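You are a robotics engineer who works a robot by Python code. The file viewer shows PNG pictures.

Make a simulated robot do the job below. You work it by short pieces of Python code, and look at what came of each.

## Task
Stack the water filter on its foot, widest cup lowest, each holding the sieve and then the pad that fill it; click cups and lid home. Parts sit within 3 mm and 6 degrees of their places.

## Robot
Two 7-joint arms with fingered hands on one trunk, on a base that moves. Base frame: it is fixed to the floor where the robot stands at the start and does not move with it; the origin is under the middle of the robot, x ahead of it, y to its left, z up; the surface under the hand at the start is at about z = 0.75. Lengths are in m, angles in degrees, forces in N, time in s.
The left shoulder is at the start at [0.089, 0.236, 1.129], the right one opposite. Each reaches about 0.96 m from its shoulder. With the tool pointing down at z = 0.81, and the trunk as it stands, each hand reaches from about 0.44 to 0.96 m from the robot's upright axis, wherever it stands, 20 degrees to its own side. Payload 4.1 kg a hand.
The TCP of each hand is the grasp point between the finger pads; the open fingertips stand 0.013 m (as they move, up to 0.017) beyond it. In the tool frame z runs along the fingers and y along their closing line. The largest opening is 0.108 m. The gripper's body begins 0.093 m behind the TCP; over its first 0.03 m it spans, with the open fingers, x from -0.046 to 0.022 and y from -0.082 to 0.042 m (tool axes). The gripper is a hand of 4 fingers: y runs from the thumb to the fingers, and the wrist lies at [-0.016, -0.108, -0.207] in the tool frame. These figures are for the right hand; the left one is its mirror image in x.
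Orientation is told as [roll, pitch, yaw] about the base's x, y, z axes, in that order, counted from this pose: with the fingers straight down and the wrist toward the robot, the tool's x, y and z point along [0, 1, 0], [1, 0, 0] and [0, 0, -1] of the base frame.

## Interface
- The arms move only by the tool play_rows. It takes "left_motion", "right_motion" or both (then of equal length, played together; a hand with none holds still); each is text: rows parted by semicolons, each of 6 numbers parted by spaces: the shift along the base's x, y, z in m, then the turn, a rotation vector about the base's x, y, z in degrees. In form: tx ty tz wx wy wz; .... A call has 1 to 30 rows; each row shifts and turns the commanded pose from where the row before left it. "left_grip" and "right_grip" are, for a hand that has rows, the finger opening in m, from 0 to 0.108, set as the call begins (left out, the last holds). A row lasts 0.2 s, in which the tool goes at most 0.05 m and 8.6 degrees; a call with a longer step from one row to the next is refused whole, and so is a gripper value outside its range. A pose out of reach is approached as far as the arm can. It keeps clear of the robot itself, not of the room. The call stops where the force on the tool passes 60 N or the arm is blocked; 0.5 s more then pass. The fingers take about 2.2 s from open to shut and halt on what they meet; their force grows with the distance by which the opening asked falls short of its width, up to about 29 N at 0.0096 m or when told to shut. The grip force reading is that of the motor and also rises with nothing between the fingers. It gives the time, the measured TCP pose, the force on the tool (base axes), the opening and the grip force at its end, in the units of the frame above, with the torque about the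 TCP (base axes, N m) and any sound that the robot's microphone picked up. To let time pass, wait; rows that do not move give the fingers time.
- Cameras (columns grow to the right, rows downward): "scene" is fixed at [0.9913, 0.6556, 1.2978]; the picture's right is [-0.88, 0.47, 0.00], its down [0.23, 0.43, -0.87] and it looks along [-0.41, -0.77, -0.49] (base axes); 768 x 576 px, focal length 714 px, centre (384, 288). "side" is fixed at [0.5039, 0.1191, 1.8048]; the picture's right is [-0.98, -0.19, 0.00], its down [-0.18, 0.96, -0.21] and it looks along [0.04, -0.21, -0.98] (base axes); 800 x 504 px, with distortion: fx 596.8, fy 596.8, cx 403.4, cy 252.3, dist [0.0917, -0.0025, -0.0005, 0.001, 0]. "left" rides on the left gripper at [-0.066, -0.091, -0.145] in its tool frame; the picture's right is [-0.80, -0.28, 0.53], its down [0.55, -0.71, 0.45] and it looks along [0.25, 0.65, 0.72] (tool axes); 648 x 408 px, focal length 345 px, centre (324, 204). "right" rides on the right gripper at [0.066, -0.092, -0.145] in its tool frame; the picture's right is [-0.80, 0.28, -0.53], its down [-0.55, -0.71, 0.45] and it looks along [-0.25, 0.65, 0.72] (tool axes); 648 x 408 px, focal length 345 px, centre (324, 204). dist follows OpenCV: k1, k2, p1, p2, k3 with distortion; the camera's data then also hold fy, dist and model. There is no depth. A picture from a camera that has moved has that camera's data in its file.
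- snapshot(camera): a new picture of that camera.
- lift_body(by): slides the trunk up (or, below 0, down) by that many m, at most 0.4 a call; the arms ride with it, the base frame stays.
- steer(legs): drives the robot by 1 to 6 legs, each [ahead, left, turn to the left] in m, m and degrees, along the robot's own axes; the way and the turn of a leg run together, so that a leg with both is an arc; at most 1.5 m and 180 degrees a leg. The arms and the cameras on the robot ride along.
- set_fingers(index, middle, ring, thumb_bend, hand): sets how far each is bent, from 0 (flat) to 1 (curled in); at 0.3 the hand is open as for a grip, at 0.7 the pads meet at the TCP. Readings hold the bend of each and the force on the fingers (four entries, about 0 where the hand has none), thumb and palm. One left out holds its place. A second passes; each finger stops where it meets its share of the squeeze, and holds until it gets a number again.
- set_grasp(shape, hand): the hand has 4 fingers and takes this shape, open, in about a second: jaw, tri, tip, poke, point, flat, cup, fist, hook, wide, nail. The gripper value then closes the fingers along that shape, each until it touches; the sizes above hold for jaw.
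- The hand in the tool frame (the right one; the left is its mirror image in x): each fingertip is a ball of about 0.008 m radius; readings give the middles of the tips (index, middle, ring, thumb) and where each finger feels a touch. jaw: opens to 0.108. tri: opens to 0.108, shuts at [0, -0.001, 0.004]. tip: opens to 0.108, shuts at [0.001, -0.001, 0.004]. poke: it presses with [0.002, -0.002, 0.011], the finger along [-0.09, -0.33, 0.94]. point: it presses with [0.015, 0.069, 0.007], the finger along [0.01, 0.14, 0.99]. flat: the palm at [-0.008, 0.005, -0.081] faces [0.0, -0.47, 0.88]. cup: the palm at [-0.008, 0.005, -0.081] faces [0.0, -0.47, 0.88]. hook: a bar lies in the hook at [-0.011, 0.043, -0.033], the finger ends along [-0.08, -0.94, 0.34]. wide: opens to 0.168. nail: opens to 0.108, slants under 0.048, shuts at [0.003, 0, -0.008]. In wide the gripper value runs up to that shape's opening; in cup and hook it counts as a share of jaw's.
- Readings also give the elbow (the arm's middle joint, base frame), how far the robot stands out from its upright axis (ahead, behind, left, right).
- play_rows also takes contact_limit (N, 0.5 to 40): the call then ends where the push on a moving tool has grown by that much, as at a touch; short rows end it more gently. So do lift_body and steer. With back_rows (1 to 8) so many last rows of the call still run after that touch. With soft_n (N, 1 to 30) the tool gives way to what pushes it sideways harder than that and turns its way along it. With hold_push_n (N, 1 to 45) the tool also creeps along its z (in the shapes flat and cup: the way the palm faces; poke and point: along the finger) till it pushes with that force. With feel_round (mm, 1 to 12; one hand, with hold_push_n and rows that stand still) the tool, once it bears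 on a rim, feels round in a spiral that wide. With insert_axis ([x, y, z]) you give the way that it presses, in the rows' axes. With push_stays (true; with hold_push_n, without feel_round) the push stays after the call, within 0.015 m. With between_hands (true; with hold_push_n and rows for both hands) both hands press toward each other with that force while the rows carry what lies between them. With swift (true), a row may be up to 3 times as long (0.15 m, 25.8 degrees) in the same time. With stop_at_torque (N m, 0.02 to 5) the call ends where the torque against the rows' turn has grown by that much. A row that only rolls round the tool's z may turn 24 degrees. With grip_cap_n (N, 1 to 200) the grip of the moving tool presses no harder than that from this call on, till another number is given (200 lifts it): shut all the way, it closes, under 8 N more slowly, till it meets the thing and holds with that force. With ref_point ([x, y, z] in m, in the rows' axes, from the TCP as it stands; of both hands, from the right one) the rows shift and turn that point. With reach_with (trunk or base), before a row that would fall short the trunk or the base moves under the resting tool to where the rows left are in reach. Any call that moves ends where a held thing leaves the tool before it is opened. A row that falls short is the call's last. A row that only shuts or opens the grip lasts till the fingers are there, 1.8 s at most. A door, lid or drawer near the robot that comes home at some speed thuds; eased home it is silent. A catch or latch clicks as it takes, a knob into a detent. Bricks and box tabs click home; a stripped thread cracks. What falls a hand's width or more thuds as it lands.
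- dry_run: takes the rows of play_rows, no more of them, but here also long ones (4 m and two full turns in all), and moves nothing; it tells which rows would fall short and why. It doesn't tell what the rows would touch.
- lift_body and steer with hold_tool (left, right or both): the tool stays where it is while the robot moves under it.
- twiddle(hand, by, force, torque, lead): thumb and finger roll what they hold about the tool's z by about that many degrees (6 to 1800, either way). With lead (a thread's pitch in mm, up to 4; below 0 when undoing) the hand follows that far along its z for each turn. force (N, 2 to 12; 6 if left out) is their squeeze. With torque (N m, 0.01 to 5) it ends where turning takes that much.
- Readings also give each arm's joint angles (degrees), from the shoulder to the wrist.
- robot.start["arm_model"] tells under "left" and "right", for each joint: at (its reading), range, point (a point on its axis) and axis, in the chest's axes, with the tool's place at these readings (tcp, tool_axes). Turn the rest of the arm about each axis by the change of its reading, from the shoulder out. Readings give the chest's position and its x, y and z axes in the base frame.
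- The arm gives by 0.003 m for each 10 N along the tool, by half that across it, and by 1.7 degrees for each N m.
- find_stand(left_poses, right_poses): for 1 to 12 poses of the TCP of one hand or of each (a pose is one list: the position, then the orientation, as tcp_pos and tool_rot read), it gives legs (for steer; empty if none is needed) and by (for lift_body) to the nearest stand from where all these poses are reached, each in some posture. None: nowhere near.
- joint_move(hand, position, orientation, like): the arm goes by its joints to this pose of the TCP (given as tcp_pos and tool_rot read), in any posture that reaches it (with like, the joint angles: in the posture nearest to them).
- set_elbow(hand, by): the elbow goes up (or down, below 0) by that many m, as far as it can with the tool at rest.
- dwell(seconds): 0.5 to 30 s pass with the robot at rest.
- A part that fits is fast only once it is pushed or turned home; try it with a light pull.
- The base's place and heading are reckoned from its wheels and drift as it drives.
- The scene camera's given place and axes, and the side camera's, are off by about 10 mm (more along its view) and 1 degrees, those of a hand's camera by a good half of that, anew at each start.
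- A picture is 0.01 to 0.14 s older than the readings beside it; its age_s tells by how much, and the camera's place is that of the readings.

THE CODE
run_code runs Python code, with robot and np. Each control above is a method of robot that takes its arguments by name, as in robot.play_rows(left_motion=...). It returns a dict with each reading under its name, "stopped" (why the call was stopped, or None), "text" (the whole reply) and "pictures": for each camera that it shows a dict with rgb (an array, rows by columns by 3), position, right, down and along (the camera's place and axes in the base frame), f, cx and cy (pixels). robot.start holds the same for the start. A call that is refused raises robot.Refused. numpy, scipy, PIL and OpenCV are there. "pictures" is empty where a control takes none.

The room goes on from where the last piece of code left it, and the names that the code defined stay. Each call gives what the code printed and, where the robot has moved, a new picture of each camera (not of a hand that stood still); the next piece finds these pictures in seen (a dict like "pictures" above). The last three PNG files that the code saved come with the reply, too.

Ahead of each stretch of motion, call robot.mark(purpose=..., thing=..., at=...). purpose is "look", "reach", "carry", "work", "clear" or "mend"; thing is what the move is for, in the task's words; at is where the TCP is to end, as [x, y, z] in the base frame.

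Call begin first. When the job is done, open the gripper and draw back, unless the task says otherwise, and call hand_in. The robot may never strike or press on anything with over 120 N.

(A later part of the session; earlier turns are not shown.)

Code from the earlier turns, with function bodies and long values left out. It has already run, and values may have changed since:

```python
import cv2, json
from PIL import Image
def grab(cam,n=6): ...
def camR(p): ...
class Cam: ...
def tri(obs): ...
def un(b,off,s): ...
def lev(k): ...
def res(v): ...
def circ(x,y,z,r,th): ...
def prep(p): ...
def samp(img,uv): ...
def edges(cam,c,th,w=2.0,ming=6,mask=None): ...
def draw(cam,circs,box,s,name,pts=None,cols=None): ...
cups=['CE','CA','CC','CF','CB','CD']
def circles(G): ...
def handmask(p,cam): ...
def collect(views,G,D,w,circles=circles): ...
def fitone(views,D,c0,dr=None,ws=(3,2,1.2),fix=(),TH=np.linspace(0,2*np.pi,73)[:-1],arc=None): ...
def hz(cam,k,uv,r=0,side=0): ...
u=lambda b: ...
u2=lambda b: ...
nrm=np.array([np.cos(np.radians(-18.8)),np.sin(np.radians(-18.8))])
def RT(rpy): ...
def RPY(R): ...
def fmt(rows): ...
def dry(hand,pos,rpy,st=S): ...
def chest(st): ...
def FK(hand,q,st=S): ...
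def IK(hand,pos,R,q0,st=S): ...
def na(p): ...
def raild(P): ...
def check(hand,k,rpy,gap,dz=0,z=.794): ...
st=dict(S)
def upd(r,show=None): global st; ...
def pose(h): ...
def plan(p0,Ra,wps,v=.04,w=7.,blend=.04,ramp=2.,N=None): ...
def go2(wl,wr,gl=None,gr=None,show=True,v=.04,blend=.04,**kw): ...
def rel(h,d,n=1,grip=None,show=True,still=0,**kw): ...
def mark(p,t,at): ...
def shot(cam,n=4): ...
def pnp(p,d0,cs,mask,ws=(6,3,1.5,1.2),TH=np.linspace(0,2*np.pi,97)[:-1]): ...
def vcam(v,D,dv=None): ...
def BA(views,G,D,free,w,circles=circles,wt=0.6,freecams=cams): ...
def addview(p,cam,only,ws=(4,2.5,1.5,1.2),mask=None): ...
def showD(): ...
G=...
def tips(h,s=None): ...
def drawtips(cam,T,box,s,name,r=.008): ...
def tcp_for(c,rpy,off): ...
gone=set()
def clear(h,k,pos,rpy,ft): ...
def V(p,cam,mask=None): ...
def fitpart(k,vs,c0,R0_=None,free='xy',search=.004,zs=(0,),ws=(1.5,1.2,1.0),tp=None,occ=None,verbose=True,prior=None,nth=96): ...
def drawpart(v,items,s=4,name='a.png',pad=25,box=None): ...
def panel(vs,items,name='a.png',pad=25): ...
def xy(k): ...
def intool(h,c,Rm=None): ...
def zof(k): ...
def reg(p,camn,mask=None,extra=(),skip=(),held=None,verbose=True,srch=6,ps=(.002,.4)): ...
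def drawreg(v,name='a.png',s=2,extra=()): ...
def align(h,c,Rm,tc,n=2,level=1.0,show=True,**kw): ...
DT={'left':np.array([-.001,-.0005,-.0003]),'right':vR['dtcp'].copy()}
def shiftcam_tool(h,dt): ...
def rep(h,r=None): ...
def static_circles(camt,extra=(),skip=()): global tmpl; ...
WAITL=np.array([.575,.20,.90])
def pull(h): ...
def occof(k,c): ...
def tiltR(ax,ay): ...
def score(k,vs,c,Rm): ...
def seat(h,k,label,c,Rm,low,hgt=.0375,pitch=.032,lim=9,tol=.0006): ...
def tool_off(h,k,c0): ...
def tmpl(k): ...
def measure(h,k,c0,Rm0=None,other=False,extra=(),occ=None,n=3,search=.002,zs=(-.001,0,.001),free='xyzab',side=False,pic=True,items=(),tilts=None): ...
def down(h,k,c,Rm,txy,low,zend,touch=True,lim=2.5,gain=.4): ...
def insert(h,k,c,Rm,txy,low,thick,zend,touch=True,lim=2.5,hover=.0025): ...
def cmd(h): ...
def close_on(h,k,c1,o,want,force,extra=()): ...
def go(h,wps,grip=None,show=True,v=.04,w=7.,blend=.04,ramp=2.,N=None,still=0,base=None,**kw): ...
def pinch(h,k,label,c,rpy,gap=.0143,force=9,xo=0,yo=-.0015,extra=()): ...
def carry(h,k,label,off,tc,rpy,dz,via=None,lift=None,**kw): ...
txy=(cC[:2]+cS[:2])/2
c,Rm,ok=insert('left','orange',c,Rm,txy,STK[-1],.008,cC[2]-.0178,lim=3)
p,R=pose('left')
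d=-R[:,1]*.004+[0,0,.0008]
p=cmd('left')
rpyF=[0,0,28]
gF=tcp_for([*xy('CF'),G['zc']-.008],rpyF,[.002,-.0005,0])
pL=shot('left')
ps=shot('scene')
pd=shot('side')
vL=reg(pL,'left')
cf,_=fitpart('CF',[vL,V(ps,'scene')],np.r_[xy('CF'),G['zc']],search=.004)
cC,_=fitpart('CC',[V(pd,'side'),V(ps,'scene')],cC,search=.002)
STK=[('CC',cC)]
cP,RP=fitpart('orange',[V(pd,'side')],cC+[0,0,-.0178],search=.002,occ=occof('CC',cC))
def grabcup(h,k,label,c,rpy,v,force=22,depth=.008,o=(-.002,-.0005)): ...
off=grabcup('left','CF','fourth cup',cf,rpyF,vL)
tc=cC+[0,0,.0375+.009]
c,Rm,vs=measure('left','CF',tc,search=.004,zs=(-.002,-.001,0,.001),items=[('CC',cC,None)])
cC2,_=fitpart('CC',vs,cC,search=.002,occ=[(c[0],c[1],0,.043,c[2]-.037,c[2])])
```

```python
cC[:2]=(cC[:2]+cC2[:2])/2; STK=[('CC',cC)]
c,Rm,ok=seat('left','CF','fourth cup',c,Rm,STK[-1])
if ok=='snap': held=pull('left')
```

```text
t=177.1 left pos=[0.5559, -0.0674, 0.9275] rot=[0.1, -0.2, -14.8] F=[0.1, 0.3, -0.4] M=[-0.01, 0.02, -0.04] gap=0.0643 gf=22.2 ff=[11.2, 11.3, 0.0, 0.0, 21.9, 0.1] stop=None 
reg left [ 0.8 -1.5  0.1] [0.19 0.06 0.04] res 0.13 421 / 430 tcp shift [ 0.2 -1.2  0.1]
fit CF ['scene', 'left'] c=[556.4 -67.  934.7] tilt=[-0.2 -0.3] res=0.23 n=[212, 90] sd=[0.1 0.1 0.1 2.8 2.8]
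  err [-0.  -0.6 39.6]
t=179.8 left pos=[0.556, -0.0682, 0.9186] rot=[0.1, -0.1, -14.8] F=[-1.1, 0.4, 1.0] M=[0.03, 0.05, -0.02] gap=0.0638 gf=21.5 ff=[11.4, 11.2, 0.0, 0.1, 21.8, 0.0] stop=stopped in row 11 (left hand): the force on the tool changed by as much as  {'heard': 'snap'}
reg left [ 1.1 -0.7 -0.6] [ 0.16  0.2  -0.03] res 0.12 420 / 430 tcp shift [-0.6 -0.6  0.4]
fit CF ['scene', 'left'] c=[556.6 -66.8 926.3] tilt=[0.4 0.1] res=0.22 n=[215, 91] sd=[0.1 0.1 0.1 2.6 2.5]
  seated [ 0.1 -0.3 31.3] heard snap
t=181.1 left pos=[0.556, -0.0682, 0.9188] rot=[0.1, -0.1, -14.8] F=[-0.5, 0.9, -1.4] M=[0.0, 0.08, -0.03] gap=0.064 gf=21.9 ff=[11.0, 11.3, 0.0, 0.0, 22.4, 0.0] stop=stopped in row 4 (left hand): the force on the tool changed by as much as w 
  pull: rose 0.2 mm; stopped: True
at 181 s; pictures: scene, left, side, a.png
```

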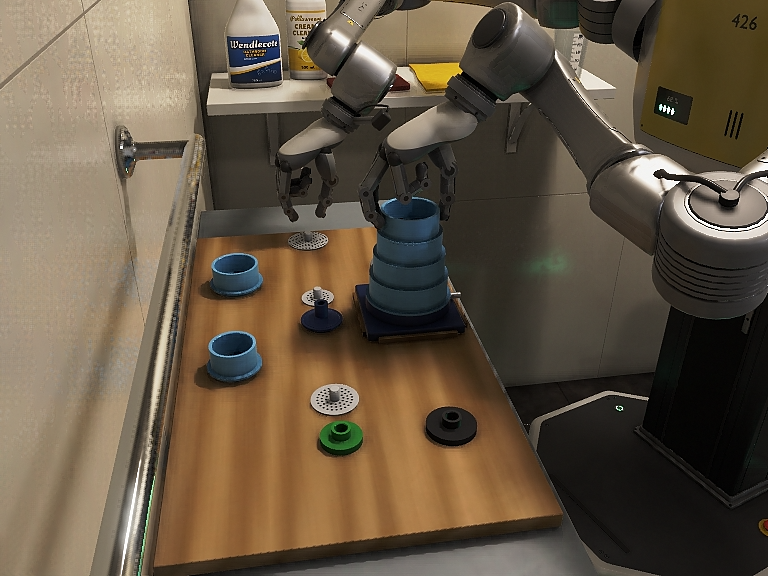

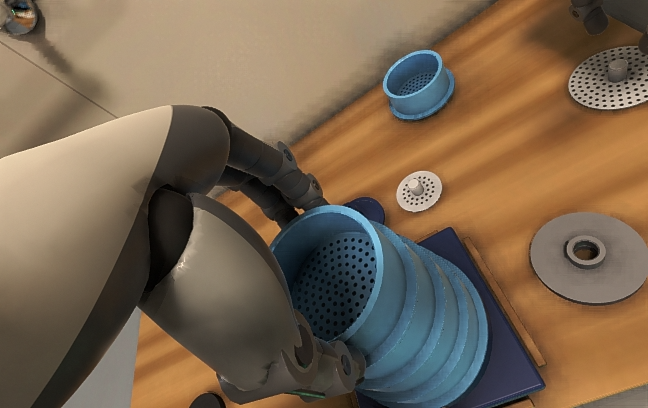

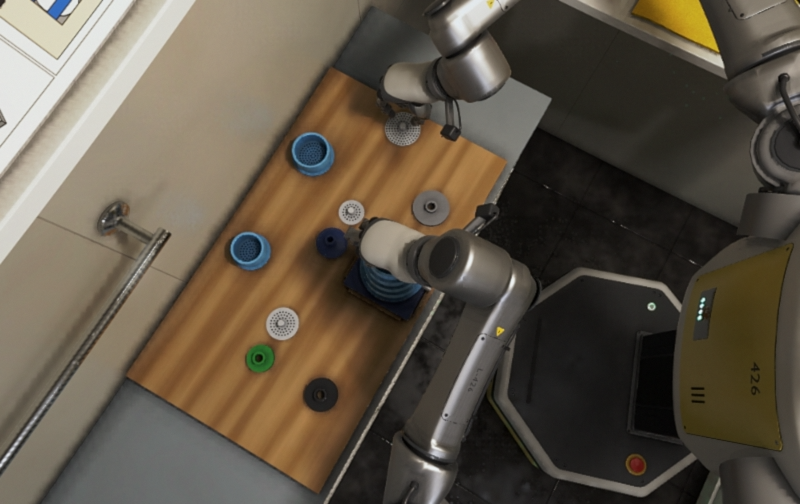

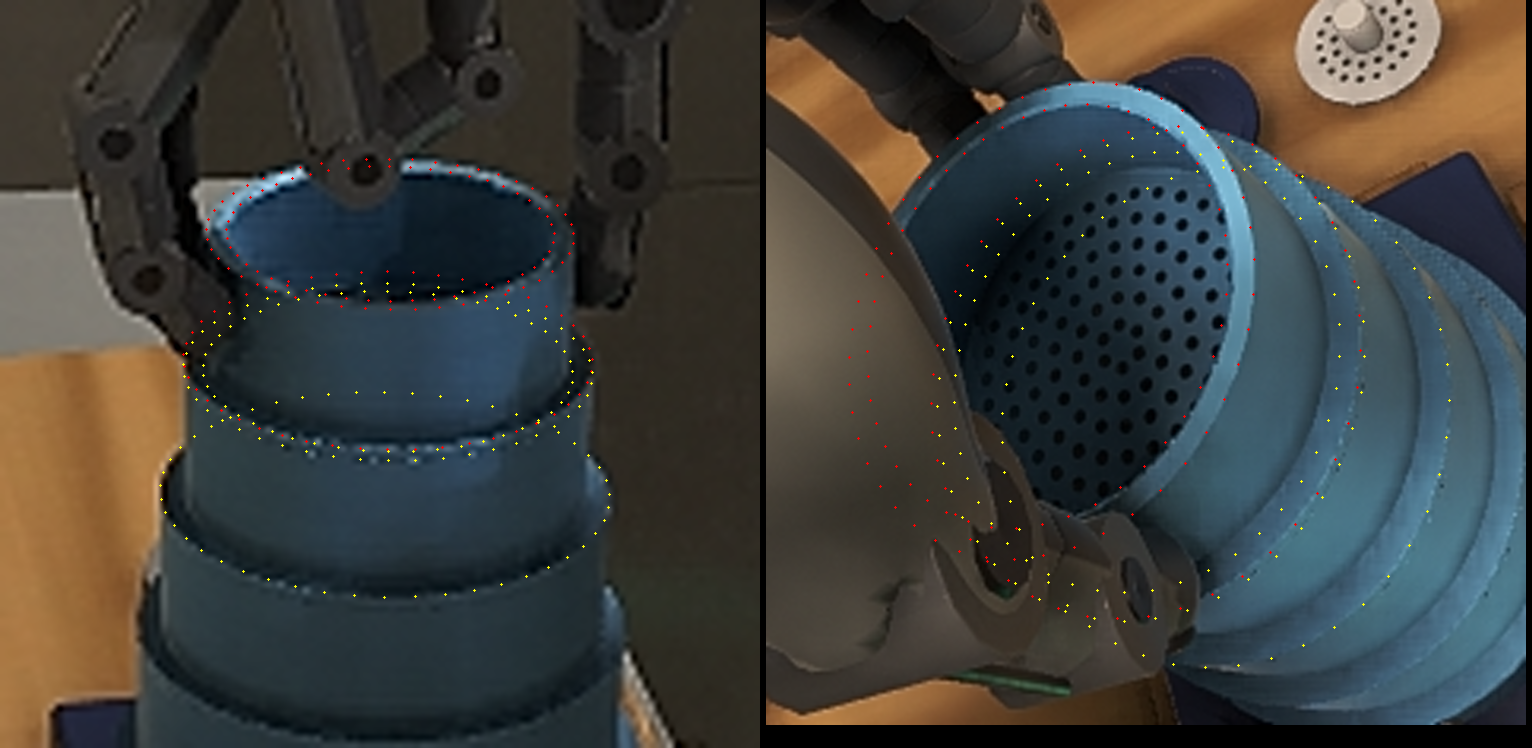

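```python
assert held
p=cmd('left')
mark('clear','fourth cup',p+[0,0,.04])
rel('left',[0,0,0],n=1,grip=.09)
go('left',[(p+[0,0,.035],None,.025)],ramp=1.5,base=p)
upd(robot.set_grasp(shape='tip',hand='left'))
hov=np.r_[xy('SE'),G['zs']+.05]; rpy=[0,0,-30]
mark('reach','fifth sieve',hov)
r=go('left',[(np.array([.675,.025,.955]),[0,0,-25]),(hov+[0,0,.025],rpy),(hov,rpy,.015)],grip=.028,blend=.04)
pL=shot('left'); ps=shot('scene'); pd=shot('side')
vL=reg(pL,'left',skip=['SE']); DT['left']=vL['dtcp'].copy()
cF4,_=fitpart('CF',[V(pd,'side'),V(ps,'scene')],cC+[0,0,.0319],search=.002); STK=[('CF',cF4)]
cE5,_=fitpart('SE',[vL],np.r_[xy('SE'),G['zs']],search=.004)
offL=pinch('left','SE','fifth sieve',cE5,rpy,gap=.0152,force=8,xo=0,yo=-.0015)
mark('carry','fifth sieve',WAITL)
p=cmd('left')
r=go('left',[(p+[0,0,.055],None,.025),(WAITL+[0,0,.02],[0,0,-15])],base=p)
offL,RmL=tool_off('left','SE',pose('left')[0]+pose('left')[1]@offL); print(offL,st['left_fingertips'],st['left_touch'])
ps=shot('scene'); pd=shot('side'); cF4,_=fitpart('CF',[V(pd,'side'),V(ps,'scene')],cF4,search=.002,free='xyzab'); STK=[('CF',cF4)]
pR=shot('right',3); vR=reg(pR,'right',skip=['SA']); DT['right']=vR['dtcp'].copy()
cA4,_=fitpart('SA',[vR,V(ps,'scene')],np.r_[xy('SA'),G['zs']],search=.004); print(st['right_fingertips'])
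```

```text
t=182.7 left pos=[0.5554, -0.0665, 0.9181] rot=[0.1, -0.2, -14.8] F=[0.2, -0.3, 0.0] M=[0.0, -0.01, 0.01] gap=0.0903 gf=0.1 ff=[0.0, 0.1, 0.1, 0.1, 0.0, 0.0] stop=None {'left_mean force': [-0.06, -0.09, -0.31]}
t=183.6 left pos=[0.5561, -0.0673, 0.953] rot=[0.2, -0.2, -14.8] F=[-0.3, 0.1, -0.5] M=[-0.06, 0.01, 0.02] gap=0.0903 gf=0.2 ff=[0.0, 0.0, 0.0, 0.0, 0.0, 0.0] stop=None 
t=187.1 left pos=[0.7281, 0.0623, 0.8229] rot=[-0.1, 0.1, -30.2] F=[0.1, -0.8, 0.6] M=[0.01, 0.0, 0.01] gap=0.0274 gf=0.1 ff=[0.0, 0.0, 0.0, 0.0, 0.0, 0.0] stop=None 
reg left [ 0.4 -1.  -0.7] [ 0.1  -0.   -0.02] res 0.21 274 / 302 tcp shift [-0.5 -0.7  0.7]
fit CF ['side', 'scene'] c=[556.4 -66.3 927. ] tilt=[0. 0.] res=0.14 n=[238, 77] sd=[0.1 0.1]
fit SE ['left'] c=[727.4  62.1 772.7] tilt=[0. 0.] res=0.21 n=[196] sd=[0.  0.1]
  actual-cmd [ 0.3 -0.6  1.3]
t=188.3 left pos=[0.7274, 0.0612, 0.7875] rot=[-0.1, 0.1, -30.2] F=[-0.2, -0.5, 0.3] M=[-0.01, 0.01, 0.01] gap=0.0276 gf=0.1 ff=[0.0, 0.0, 0.0, 0.0, 0.0, 0.0] stop=None 
reg left [ 0.3 -0.2 -1.1] [ 0.1  -0.18  0.07] res 0.20 220 / 263 tcp shift [-1.4 -0.2  0.3]
fit SE ['left'] c=[727.5  62.3 772.7] tilt=[0. 0.] res=0.21 n=[162] sd=[0.1 0.1]
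  before closing, in tool [ 1.9  0.7 15.1] actual-cmd [-2.6 -0.9  0.5]
t=190.4 left pos=[0.7331, 0.0614, 0.7873] rot=[-0.1, 0.0, -30.2] F=[-0.5, 0.3, -0.5] M=[0.0, -0.01, 0.01] gap=0.0069 gf=3.9 ff=[3.3, 0.1, 0.0, 0.1, 3.7, 0.0] stop=None {'left_mean force': [0.02, 0.1, 0.09]}
   [[-0.0009, 0.0121, 0.0041], [0.0082, -0.0033, -0.0584], [0.0268, -0.006, -0.0678], [-0.0004, -0.0121, 0.0025]] [[-0.0027, 0.0071, 0.0043], None, None, [-0.0016, -0.0054, 0.003]]
reg left [ 0.3 -1.3 -0.3] [ 0.08 -0.08 -0.06] res 0.18 214 / 260 tcp shift [-0.2 -1.1  0.4]
fit SE ['left'] c=[730.7  58.9 772.7] tilt=[0. 0.] res=0.22 n=[162] sd=[0.  0.1]
  held, in tool [-2.3 -1.2 15. ]
t=192.9 left pos=[0.5741, 0.1993, 0.9201] rot=[-0.1, -0.4, -15.1] F=[-0.2, -0.6, -0.6] M=[0.02, -0.04, -0.01] gap=0.0055 gf=3.8 ff=[3.9, 0.0, 0.0, 0.0, 4.2, 0.0] stop=None 
fit SE ['scene', 'left'] c=[574.5 197.1 905.8] tilt=[ 2.9 -0.8] res=0.23 n=[209, 140] sd=[0.1 0.1 0.1 3.8 3.6]
[-0.00272836  0.00048369  0.01477275] [[-0.0008, 0.0117, 0.0046], [0.0094, -0.0022, -0.063], [0.027, -0.005, -0.0707], [-0.0013, -0.011, 0.0033]] [[-0.003, 0.0071, 0.0048], None, None, [-0.0015, -0.0044, 0.0038]]
fit CF ['side', 'scene'] c=[556.4 -66.5 926.2] tilt=[ 0.2 -0. ] res=0.13 n=[239, 251] sd=[0.1 0.1 0.1 2.9 2.9]
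reg right [0.1 0.  1.1] [ 0.08 -0.15 -0.01] res 0.17 199 / 218 tcp shift [ 0.5 -0.9 -0.6]
fit SA ['right', 'scene'] c=[ 592.6 -332.3  772.7] tilt=[0. 0.] res=0.15 n=[182, 224] sd=[0. 0.]
[[-0.0001, 0.0209, 0.0036], [-0.0092, -0.0035, -0.0499], [-0.0273, -0.0083, -0.06], [-0.001, -0.0224, 0.0031]]
at 193 s; pictures: scene, left, side
```

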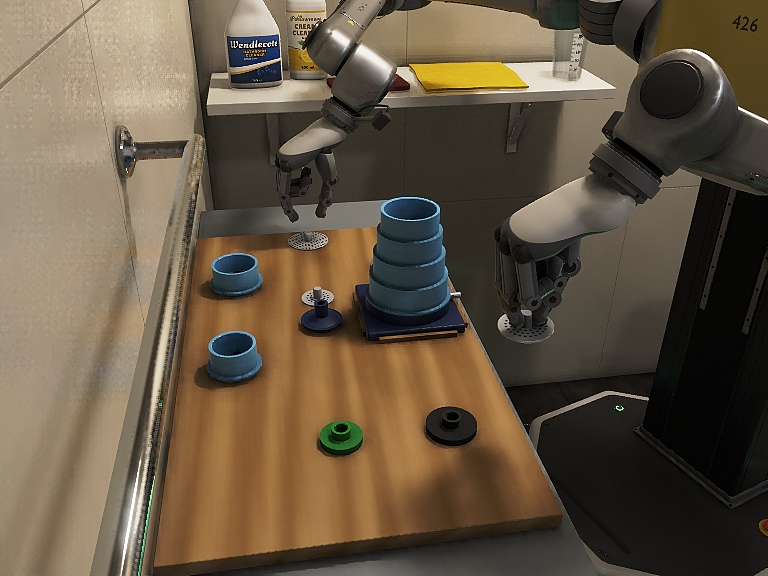

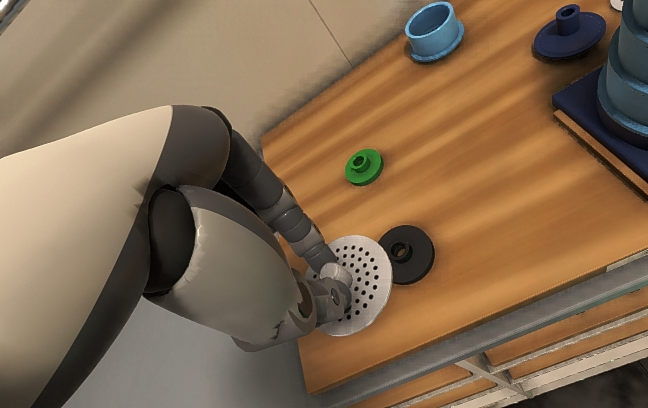

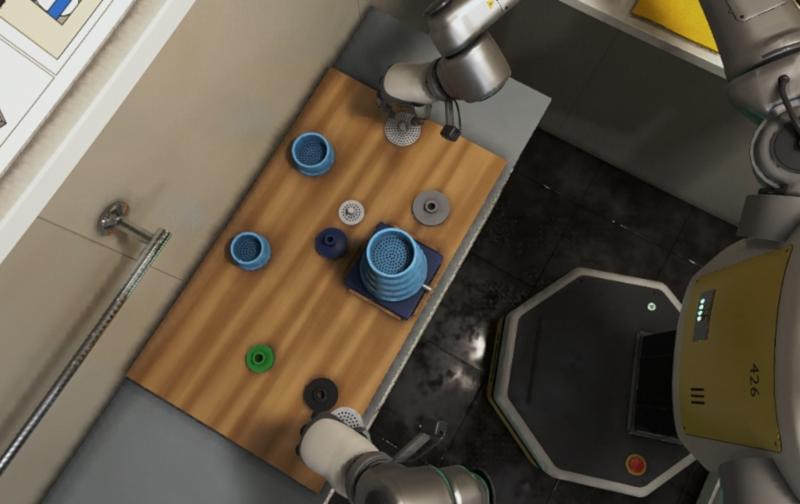

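```python
def close_on(h,k,c1,o,want,force,extra=(),dt=None):
    p,R=pose(h); e=R@(o-want); fix=np.zeros(3); ac=np.zeros(3) if dt is None else p+dt-cmd(h)
    if abs((o-want)[0])>.0022 or abs((o-want)[1])>.0035:
        fix[:2]=(e+.7*ac)[:2]*.9
        rel(h,fix,n=2); fix=np.zeros(3)
        v=reg(shot(h,2),h,extra=extra,skip=[k]); c1,_=fitpart(k,[v],c1,search=.003)
        p,R=pose(h); o=R.T@(c1-p-v['dtcp']); print('  now in tool',np.round(o*1e3,1)); assert abs(o[0]-want[0])<.003
    if max(st[h+'_finger forces'])>.8: fix[2]=.0012
    rel(h,fix,n=1,still=7,grip=0.0,grip_cap_n=force)
    print('  ',st[h+'_fingertips'],st.get(h+'_touch'))
    v=reg(shot(h,2),h,extra=extra,skip=[k]); c2,Rm=fitpart(k,[v],c1,search=.005)
    p,R=pose(h); off=R.T@(c2-p-v.get('dtcp',DT[h])); print('  held, in tool',np.round(off*1e3,1))
    assert st[h+'_finger_force']>3
    gone.add(k); return off
def pinch(h,k,label,c,rpy,gap=.0143,force=9,xo=0,yo=-.0015,extra=()):
    sx=1 if h=='right' else -1; want=np.array([sx*xo,yo,gap])
    g=tcp_for(c,rpy,want)
    mark('reach',label,g)
    act=pose(h)[0]+DT[h]; cm=cmd(h); print('  actual-cmd',np.round((act-cm)*1e3,1))
    go(h,[(g+[0,0,.005],rpy,.016),(g,rpy,.005)],blend=.002,ramp=1.5,base=cm+.3*(act-cm))
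    v=reg(shot(h,2),h,extra=extra,skip=[k]); c1,_=fitpart(k,[v],c,search=.003)
    p,R=pose(h); dt=v.get('dtcp',DT[h]); o=R.T@(c1-p-dt); print('  before closing, in tool',np.round(o*1e3,1),'actual-cmd',np.round((p+dt-cmd(h))*1e3,1))
    assert np.abs(o-want).max()<.006
    return close_on(h,k,c1,o,want,force,extra,dt)
off=pinch('right','SA','fourth sieve',cA4,[0,0,-10],gap=.0150,force=8,xo=.0005,yo=-.001)
tc=cF4+[0,0,.003+.009]
carry('right','SA','fourth sieve',off,tc,[0,0,-5],.038,lift=np.array([0,0,.06]),via=[(np.array([.575,-.19,.962]),[0,0,-5])])
print(st['right_fingertips'],st['right_touch']); print('L',st['left_fingertips'],st['left_touch'],st['left_finger forces'])
c,Rm,vs=measure('right','SA',tc,search=.004,zs=(-.002,-.001,0,.001,.002),items=[('CF',cF4,None)])
print('err',np.round((c-cF4)*1e3,1),'actual-cmd',np.round((pose('right')[0]+vs[1]['dtcp']-cmd('right'))*1e3,1))
fitpart('CF',vs,cF4,search=.002,occ=[(c[0],c[1],0,.033,c[2]-.003,c[2])]);
```

```text
actual-cmd [1.4 0.9 0.1]
t=194.3 right pos=[0.5939, -0.3318, 0.7873] rot=[-0.2, 0.0, -10.1] F=[0.2, 0.1, 0.5] M=[0.02, 0.0, 0.0] gap=0.0261 gf=0.0 ff=[0.0, 0.0, 0.0, 0.1, 0.0, 0.1] stop=None 
reg right [-0.2  0.2 -0.1] [ 0.2  -0.07 -0.01] res 0.15 138 / 149 tcp shift [-0.7 -0.2 -0.2]
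fit SA ['right'] c=[ 592.6 -332.4  772.7] tilt=[0. 0.] res=0.19 n=[149] sd=[0. 0.]
  before closing, in tool [-0.4 -0.5 14.4] actual-cmd [-0.   1.2 -0.6]
t=198.0 right pos=[0.5929, -0.3337, 0.7877] rot=[-0.2, 0.0, -10.1] F=[0.9, -0.5, -0.8] M=[-0.02, 0.0, 0.0] gap=0.0084 gf=7.7 ff=[7.5, 0.0, 0.0, 0.0, 7.5, 0.0] stop=None {'right_mean force': [0.01, 0.02, 0.05]}
   [[0.0018, 0.01, 0.0034], [-0.0079, -0.0033, -0.063], [-0.0275, -0.0051, -0.0711], [0.0002, -0.0125, 0.0025]] [[0.0016, 0.0045, 0.0038], None, None, [0.002, -0.0054, 0.0033]]
reg right [ 0.3 -0.2  0.5] [ 0.18 -0.07 -0.12] res 0.12 134 / 147 tcp shift [-0.  -0.6 -0.2]
fit SA ['right'] c=[ 591.1 -333.   772.7] tilt=[0. 0.] res=0.23 n=[136] sd=[0.1 0.1]
  held, in tool [ 1.  -1.9 14.8]
t=202.0 right pos=[0.5584, -0.0673, 0.9537] rot=[0.2, -0.1, -4.9] F=[0.5, 0.7, -1.3] M=[0.0, -0.05, -0.01] gap=0.007 gf=7.9 ff=[7.2, 0.1, 0.1, 0.0, 7.3, 0.0] stop=None 
[[0.0018, 0.01, 0.0034], [-0.0079, -0.0033, -0.063], [-0.0272, -0.0048, -0.0716], [0.0003, -0.0137, 0.0032]] [[0.0006, 0.0045, 0.0038], None, None, [0.001, -0.0065, 0.0025]]
L [[-0.0008, 0.0117, 0.0046], [0.0089, -0.0029, -0.0597], [0.0269, -0.0065, -0.0667], [-0.0012, -0.0108, 0.0041]] [[-0.0034, 0.0071, 0.004], None, None, [-0.0023, -0.0043, 0.0038]] [3.4, 0.0, 0.0, 0.0, 3.6, 0.0]
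reg right [ 0.7 -0.5  0.1] [-0.09 -0.01 -0.1 ] res 0.13 353 / 364 tcp shift [ 0.8 -0.2  0.6]
fit SA ['scene', 'right'] c=[555.8 -67.3 939. ] tilt=[ 0.6 -0.4] res=0.21 n=[192, 115] sd=[0.1 0.1 0.1 3.8 3.6]
err [-0.5 -0.8 12.8] actual-cmd [1.4 1.1 0.9]
fit CF ['scene', 'right'] c=[556.3 -66.9 926.2] tilt=[0. 0.] res=0.23 n=[165, 90] sd=[0.1 0.1]
at 202 s; pictures: scene, right, side, a.png
```

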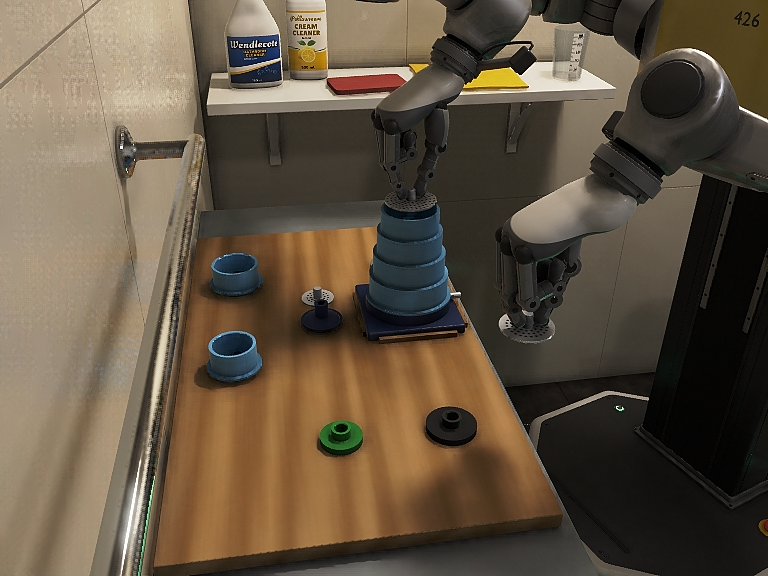

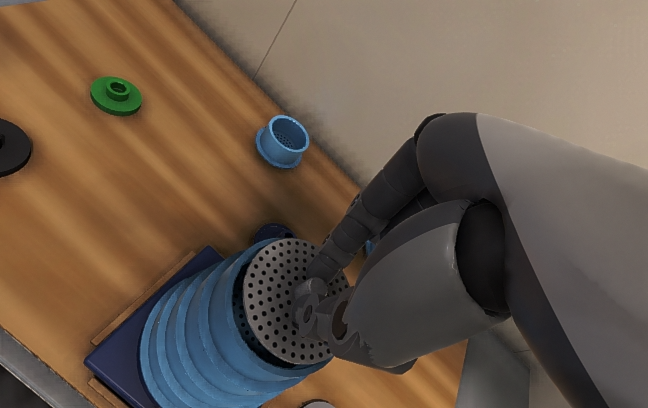

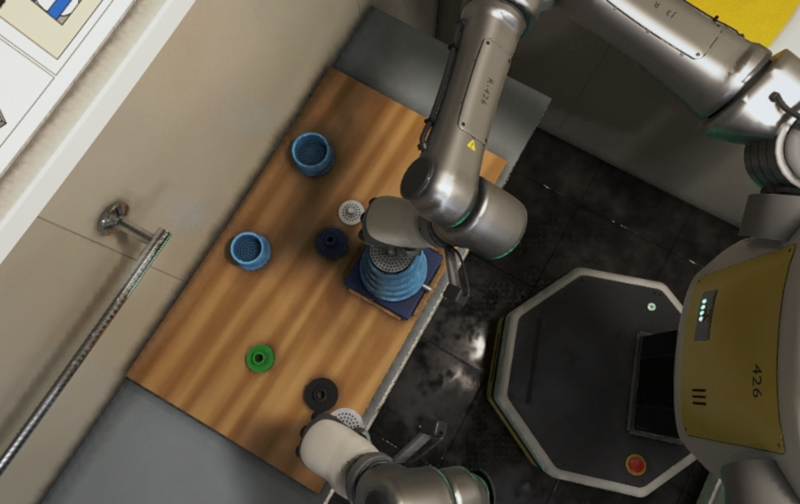

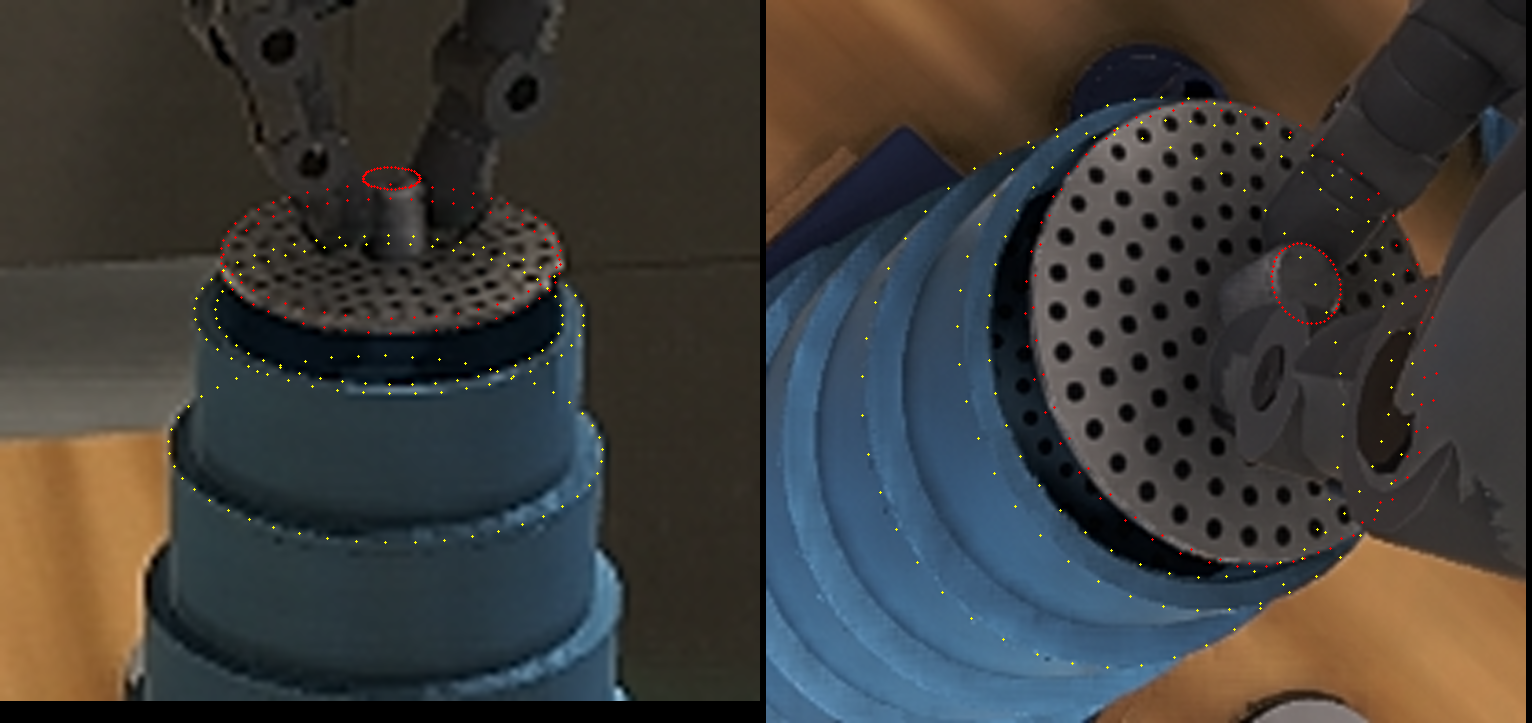

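```python
o2,_=tool_off('left','SE',pose('left')[0]+pose('left')[1]@offL); print('left in tool',np.round(offL*1e3,1),np.round(o2*1e3,1))
txy=np.array([.55635,-.0668])
c,Rm,ok=insert('right','SA',c,Rm,txy,STK[-1],.003,cF4[2]-.0258); print(ok)
print('L',st['left_fingertips'],st['left_touch'],st['left_finger forces'])
```

```text
fit SE ['scene', 'left'] c=[574.1 198.1 906. ] tilt=[0.6 0.2] res=0.22 n=[200, 143] sd=[0.1 0.1 0.1 4.  3.7]
left in tool [-2.7  0.5 14.8] [-4.   1.9 14.9]
t=203.1 right pos=[0.5569, -0.0679, 0.9463] rot=[0.2, -0.1, -4.9] F=[-0.4, 0.4, 0.4] M=[0.01, -0.01, -0.01] gap=0.0069 gf=7.7 ff=[7.7, 0.0, 0.0, 0.0, 7.8, 0.1] stop=None 
reg right [-0.1 -0.6  0.8] [ 0.04  0.08 -0.05] res 0.13 359 / 373 tcp shift [ 0.7  0.3 -0.5]
fit SA ['scene', 'right'] c=[556.  -66.6 932.2] tilt=[ 0.8 -0.7] res=0.19 n=[201, 120] sd=[0.1 0.1 0.1 4.4 3.6]
  err [-0.3  0.2] above 3.0
t=205.8 right pos=[0.5576, -0.0667, 0.9146] rot=[0.2, -0.1, -4.9] F=[-0.1, 0.1, 0.4] M=[-0.04, -0.01, 0.01] gap=0.0085 gf=8.2 ff=[7.7, 0.0, 0.0, 0.1, 7.7, 0.0] stop=stopped in row 10 (right hand): the force on the tool changed by as much as 
reg right [ 0.5 -0.1 -0.2] [ 0.04  0.16 -0.02] res 0.21 346 / 425 tcp shift [-0.2 -0.   0.1]
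fit SA ['scene', 'right'] c=[556.8 -66.3 900.5] tilt=[-1.  -0.4] res=0.13 n=[92, 84] sd=[0.1 0.1 0.1 6.1 5.1]
  err [  0.5   0.5 -25.7] to go 0.1 [[0.0018, 0.01, 0.0034], [-0.0079, -0.0033, -0.063], [-0.0272, -0.0048, -0.0716], [-0.0003, -0.013, 0.0033]] [[0.0018, 0.0049, 0.0044], None, None, [0.0005, -0.0072, 0.0023]]
True
L [[-0.0008, 0.0117, 0.0046], [0.0089, -0.0029, -0.0597], [0.0269, -0.0065, -0.0667], [-0.0012, -0.0108, 0.0041]] [[-0.002, 0.0072, 0.0047], None, None, [-0.0021, -0.0045, 0.0034]] [3.4, 0.1, 0.2, 0.0, 3.6, 0.1]
at 206 s; pictures: scene, right, side, a.png
```

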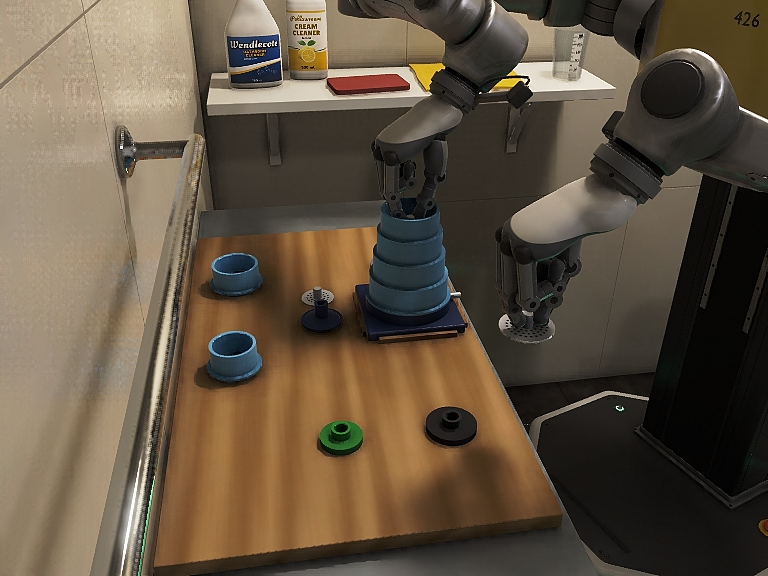

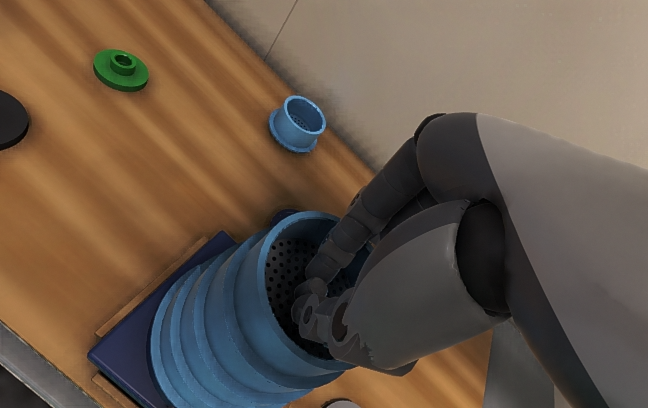

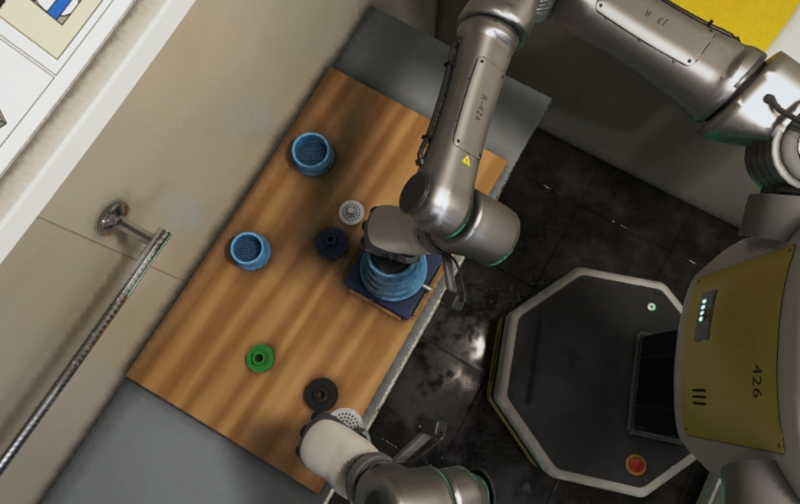

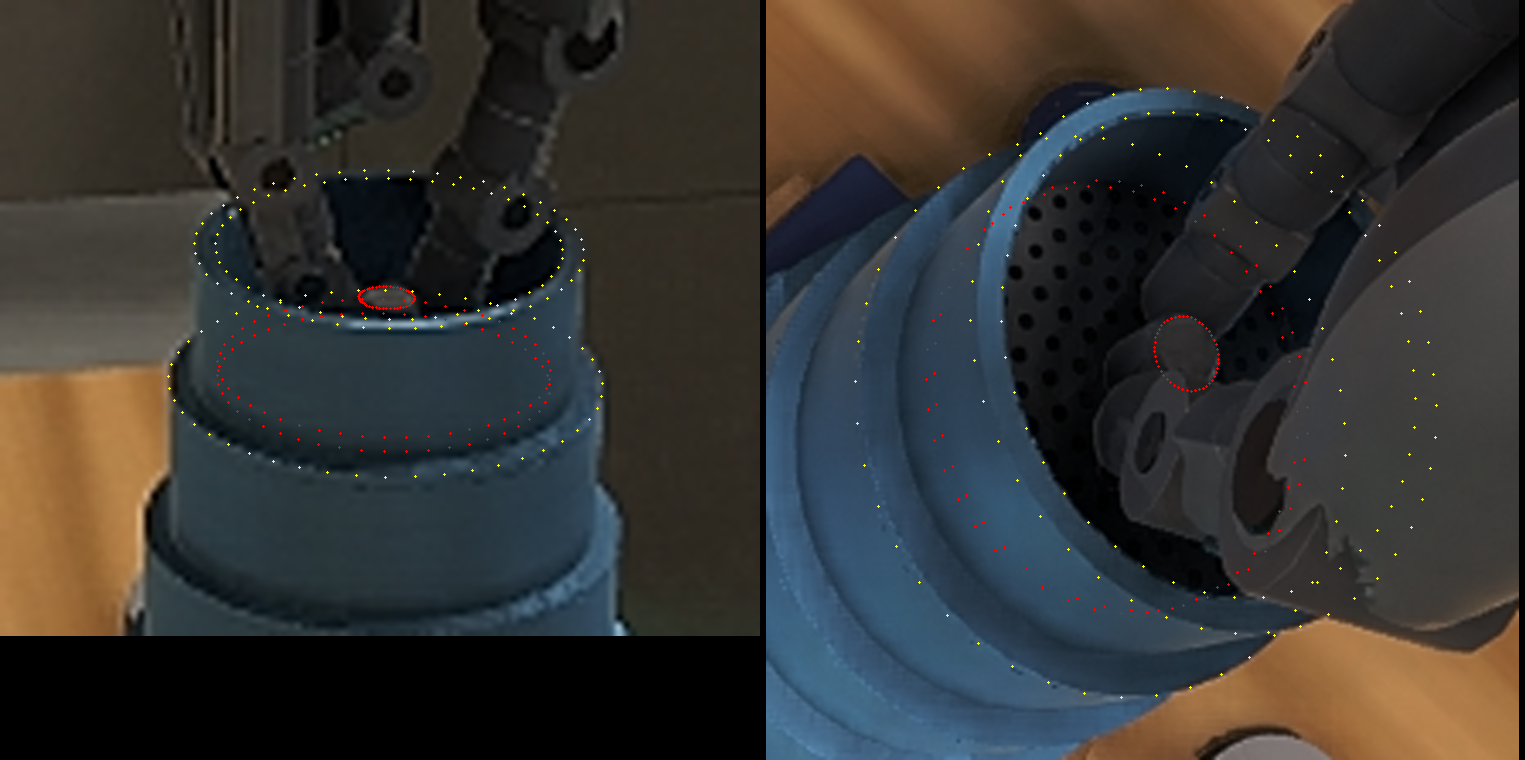

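```python
def inhand(h,k,off):
    p_=shot(h,4); p,R=pose(h); c,Rm=fitpart(k,[V(p_,h)],p+R@off,free='xyzab',search=.002,zs=(0,),verbose=False,prior=[.003,.003,.001,.03,.03])
    o=R.T@(c-p); print('  in hand',k,np.round(o*1e3,1),np.round(np.degrees(Rm[:2,2]),1),st[h+'_finger forces']); return o,p_
o1,pA=inhand('left','SE',offL)
p=cmd('right')
mark('clear','fourth sieve',p+[0,0,.05])
rel('right',[0,0,0],n=1,grip=.016); print(st['right_fingertips'])
p=cmd('right')
go('right',[(p+[0,0,.042],None,.022)],ramp=1.5,base=p)
hov=np.r_[xy('grey'),G['zp']+.045]; rpy=[0,0,0]
mark('reach','grey pad',hov)
r=go('right',[(np.r_[hov[:2]+[.005,.005],.95],rpy),(hov+[0,0,.025],rpy),(hov,rpy,.015)],grip=.034,blend=.03)
o2,pB=inhand('left','SE',offL)
pR=shot('right'); ps=shot('scene'); pd=shot('side')
vR=reg(pR,'right',skip=['grey']); DT['right']=vR['dtcp'].copy()
cF4,_=fitpart('CF',[V(pd,'side'),V(ps,'scene')],cF4,search=.002); STK=[('CF',cF4)]
cS,RS=fitpart('SA',[V(pd,'side'),V(ps,'scene')],cF4+[0,0,-.0258],free='xy',search=.001,occ=occof('CF',cF4))
cG,_=fitpart('grey',[vR],np.r_[xy('grey'),G['zp']],search=.004)
panel([V(pd,'side'),V(ps,'scene')],[('SA',cS,RS),('CF',cF4,None)])
Image.fromarray(np.concatenate([cv2.resize(x['rgb'][220:350,280:410],None,fx=5,fy=5,interpolation=cv2.INTER_CUBIC) for x in (pA,pB)],1)).save('b.png')
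```

```text
in hand SE [-4.2  1.5 14.2] [0.9 0.1] [3.4, 0.1, 0.2, 0.0, 3.6, 0.1]
t=207.3 right pos=[0.5575, -0.0667, 0.9145] rot=[0.2, -0.1, -4.9] F=[-0.4, 0.5, 0.7] M=[0.01, 0.02, -0.01] gap=0.0163 gf=0.0 ff=[0.0, 0.0, 0.0, 0.0, 0.1, 0.1] stop=None {'right_mean force': [-0.32, 0.18, 0.35]}
[[0.0009, 0.0152, 0.0045], [-0.0088, -0.0042, -0.0538], [-0.0273, -0.0078, -0.0605], [-0.0003, -0.0154, 0.0028]]
t=208.6 right pos=[0.5584, -0.0678, 0.9574] rot=[0.2, 0.0, -5.0] F=[0.2, -0.5, -0.7] M=[0.05, 0.01, 0.03] gap=0.0164 gf=0.0 ff=[0.1, 0.1, 0.0, 0.1, 0.0, 0.0] stop=None 
t=211.7 right pos=[0.5117, -0.1919, 0.8232] rot=[-0.1, 0.0, -0.1] F=[-0.3, 0.7, 0.2] M=[-0.01, -0.02, -0.03] gap=0.0338 gf=0.1 ff=[0.0, 0.1, 0.0, 0.1, 0.0, 0.0] stop=None 
  in hand SE [-3.8  0.2 15.6] [-0.3 -0.6] [3.4, 0.1, 0.0, 0.1, 3.7, 0.1]
reg right [0.  0.3 0.9] [0.18 0.02 0.06] res 0.12 192 / 275 tcp shift [-0.1 -0.7 -0.9]
fit CF ['side', 'scene'] c=[556.4 -66.5 926.2] tilt=[0. 0.] res=0.13 n=[242, 250] sd=[0.1 0.1]
fit SA ['side', 'scene'] c=[556.5 -66.2 900.4] tilt=[0. 0.] res=0.22 n=[130, 100] sd=[0.1 0.1]
fit grey ['right'] c=[ 513.2 -191.6  777.7] tilt=[0. 0.] res=0.21 n=[294] sd=[0. 0.]
at 212 s; pictures: scene, right, side, a.png, b.png
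```

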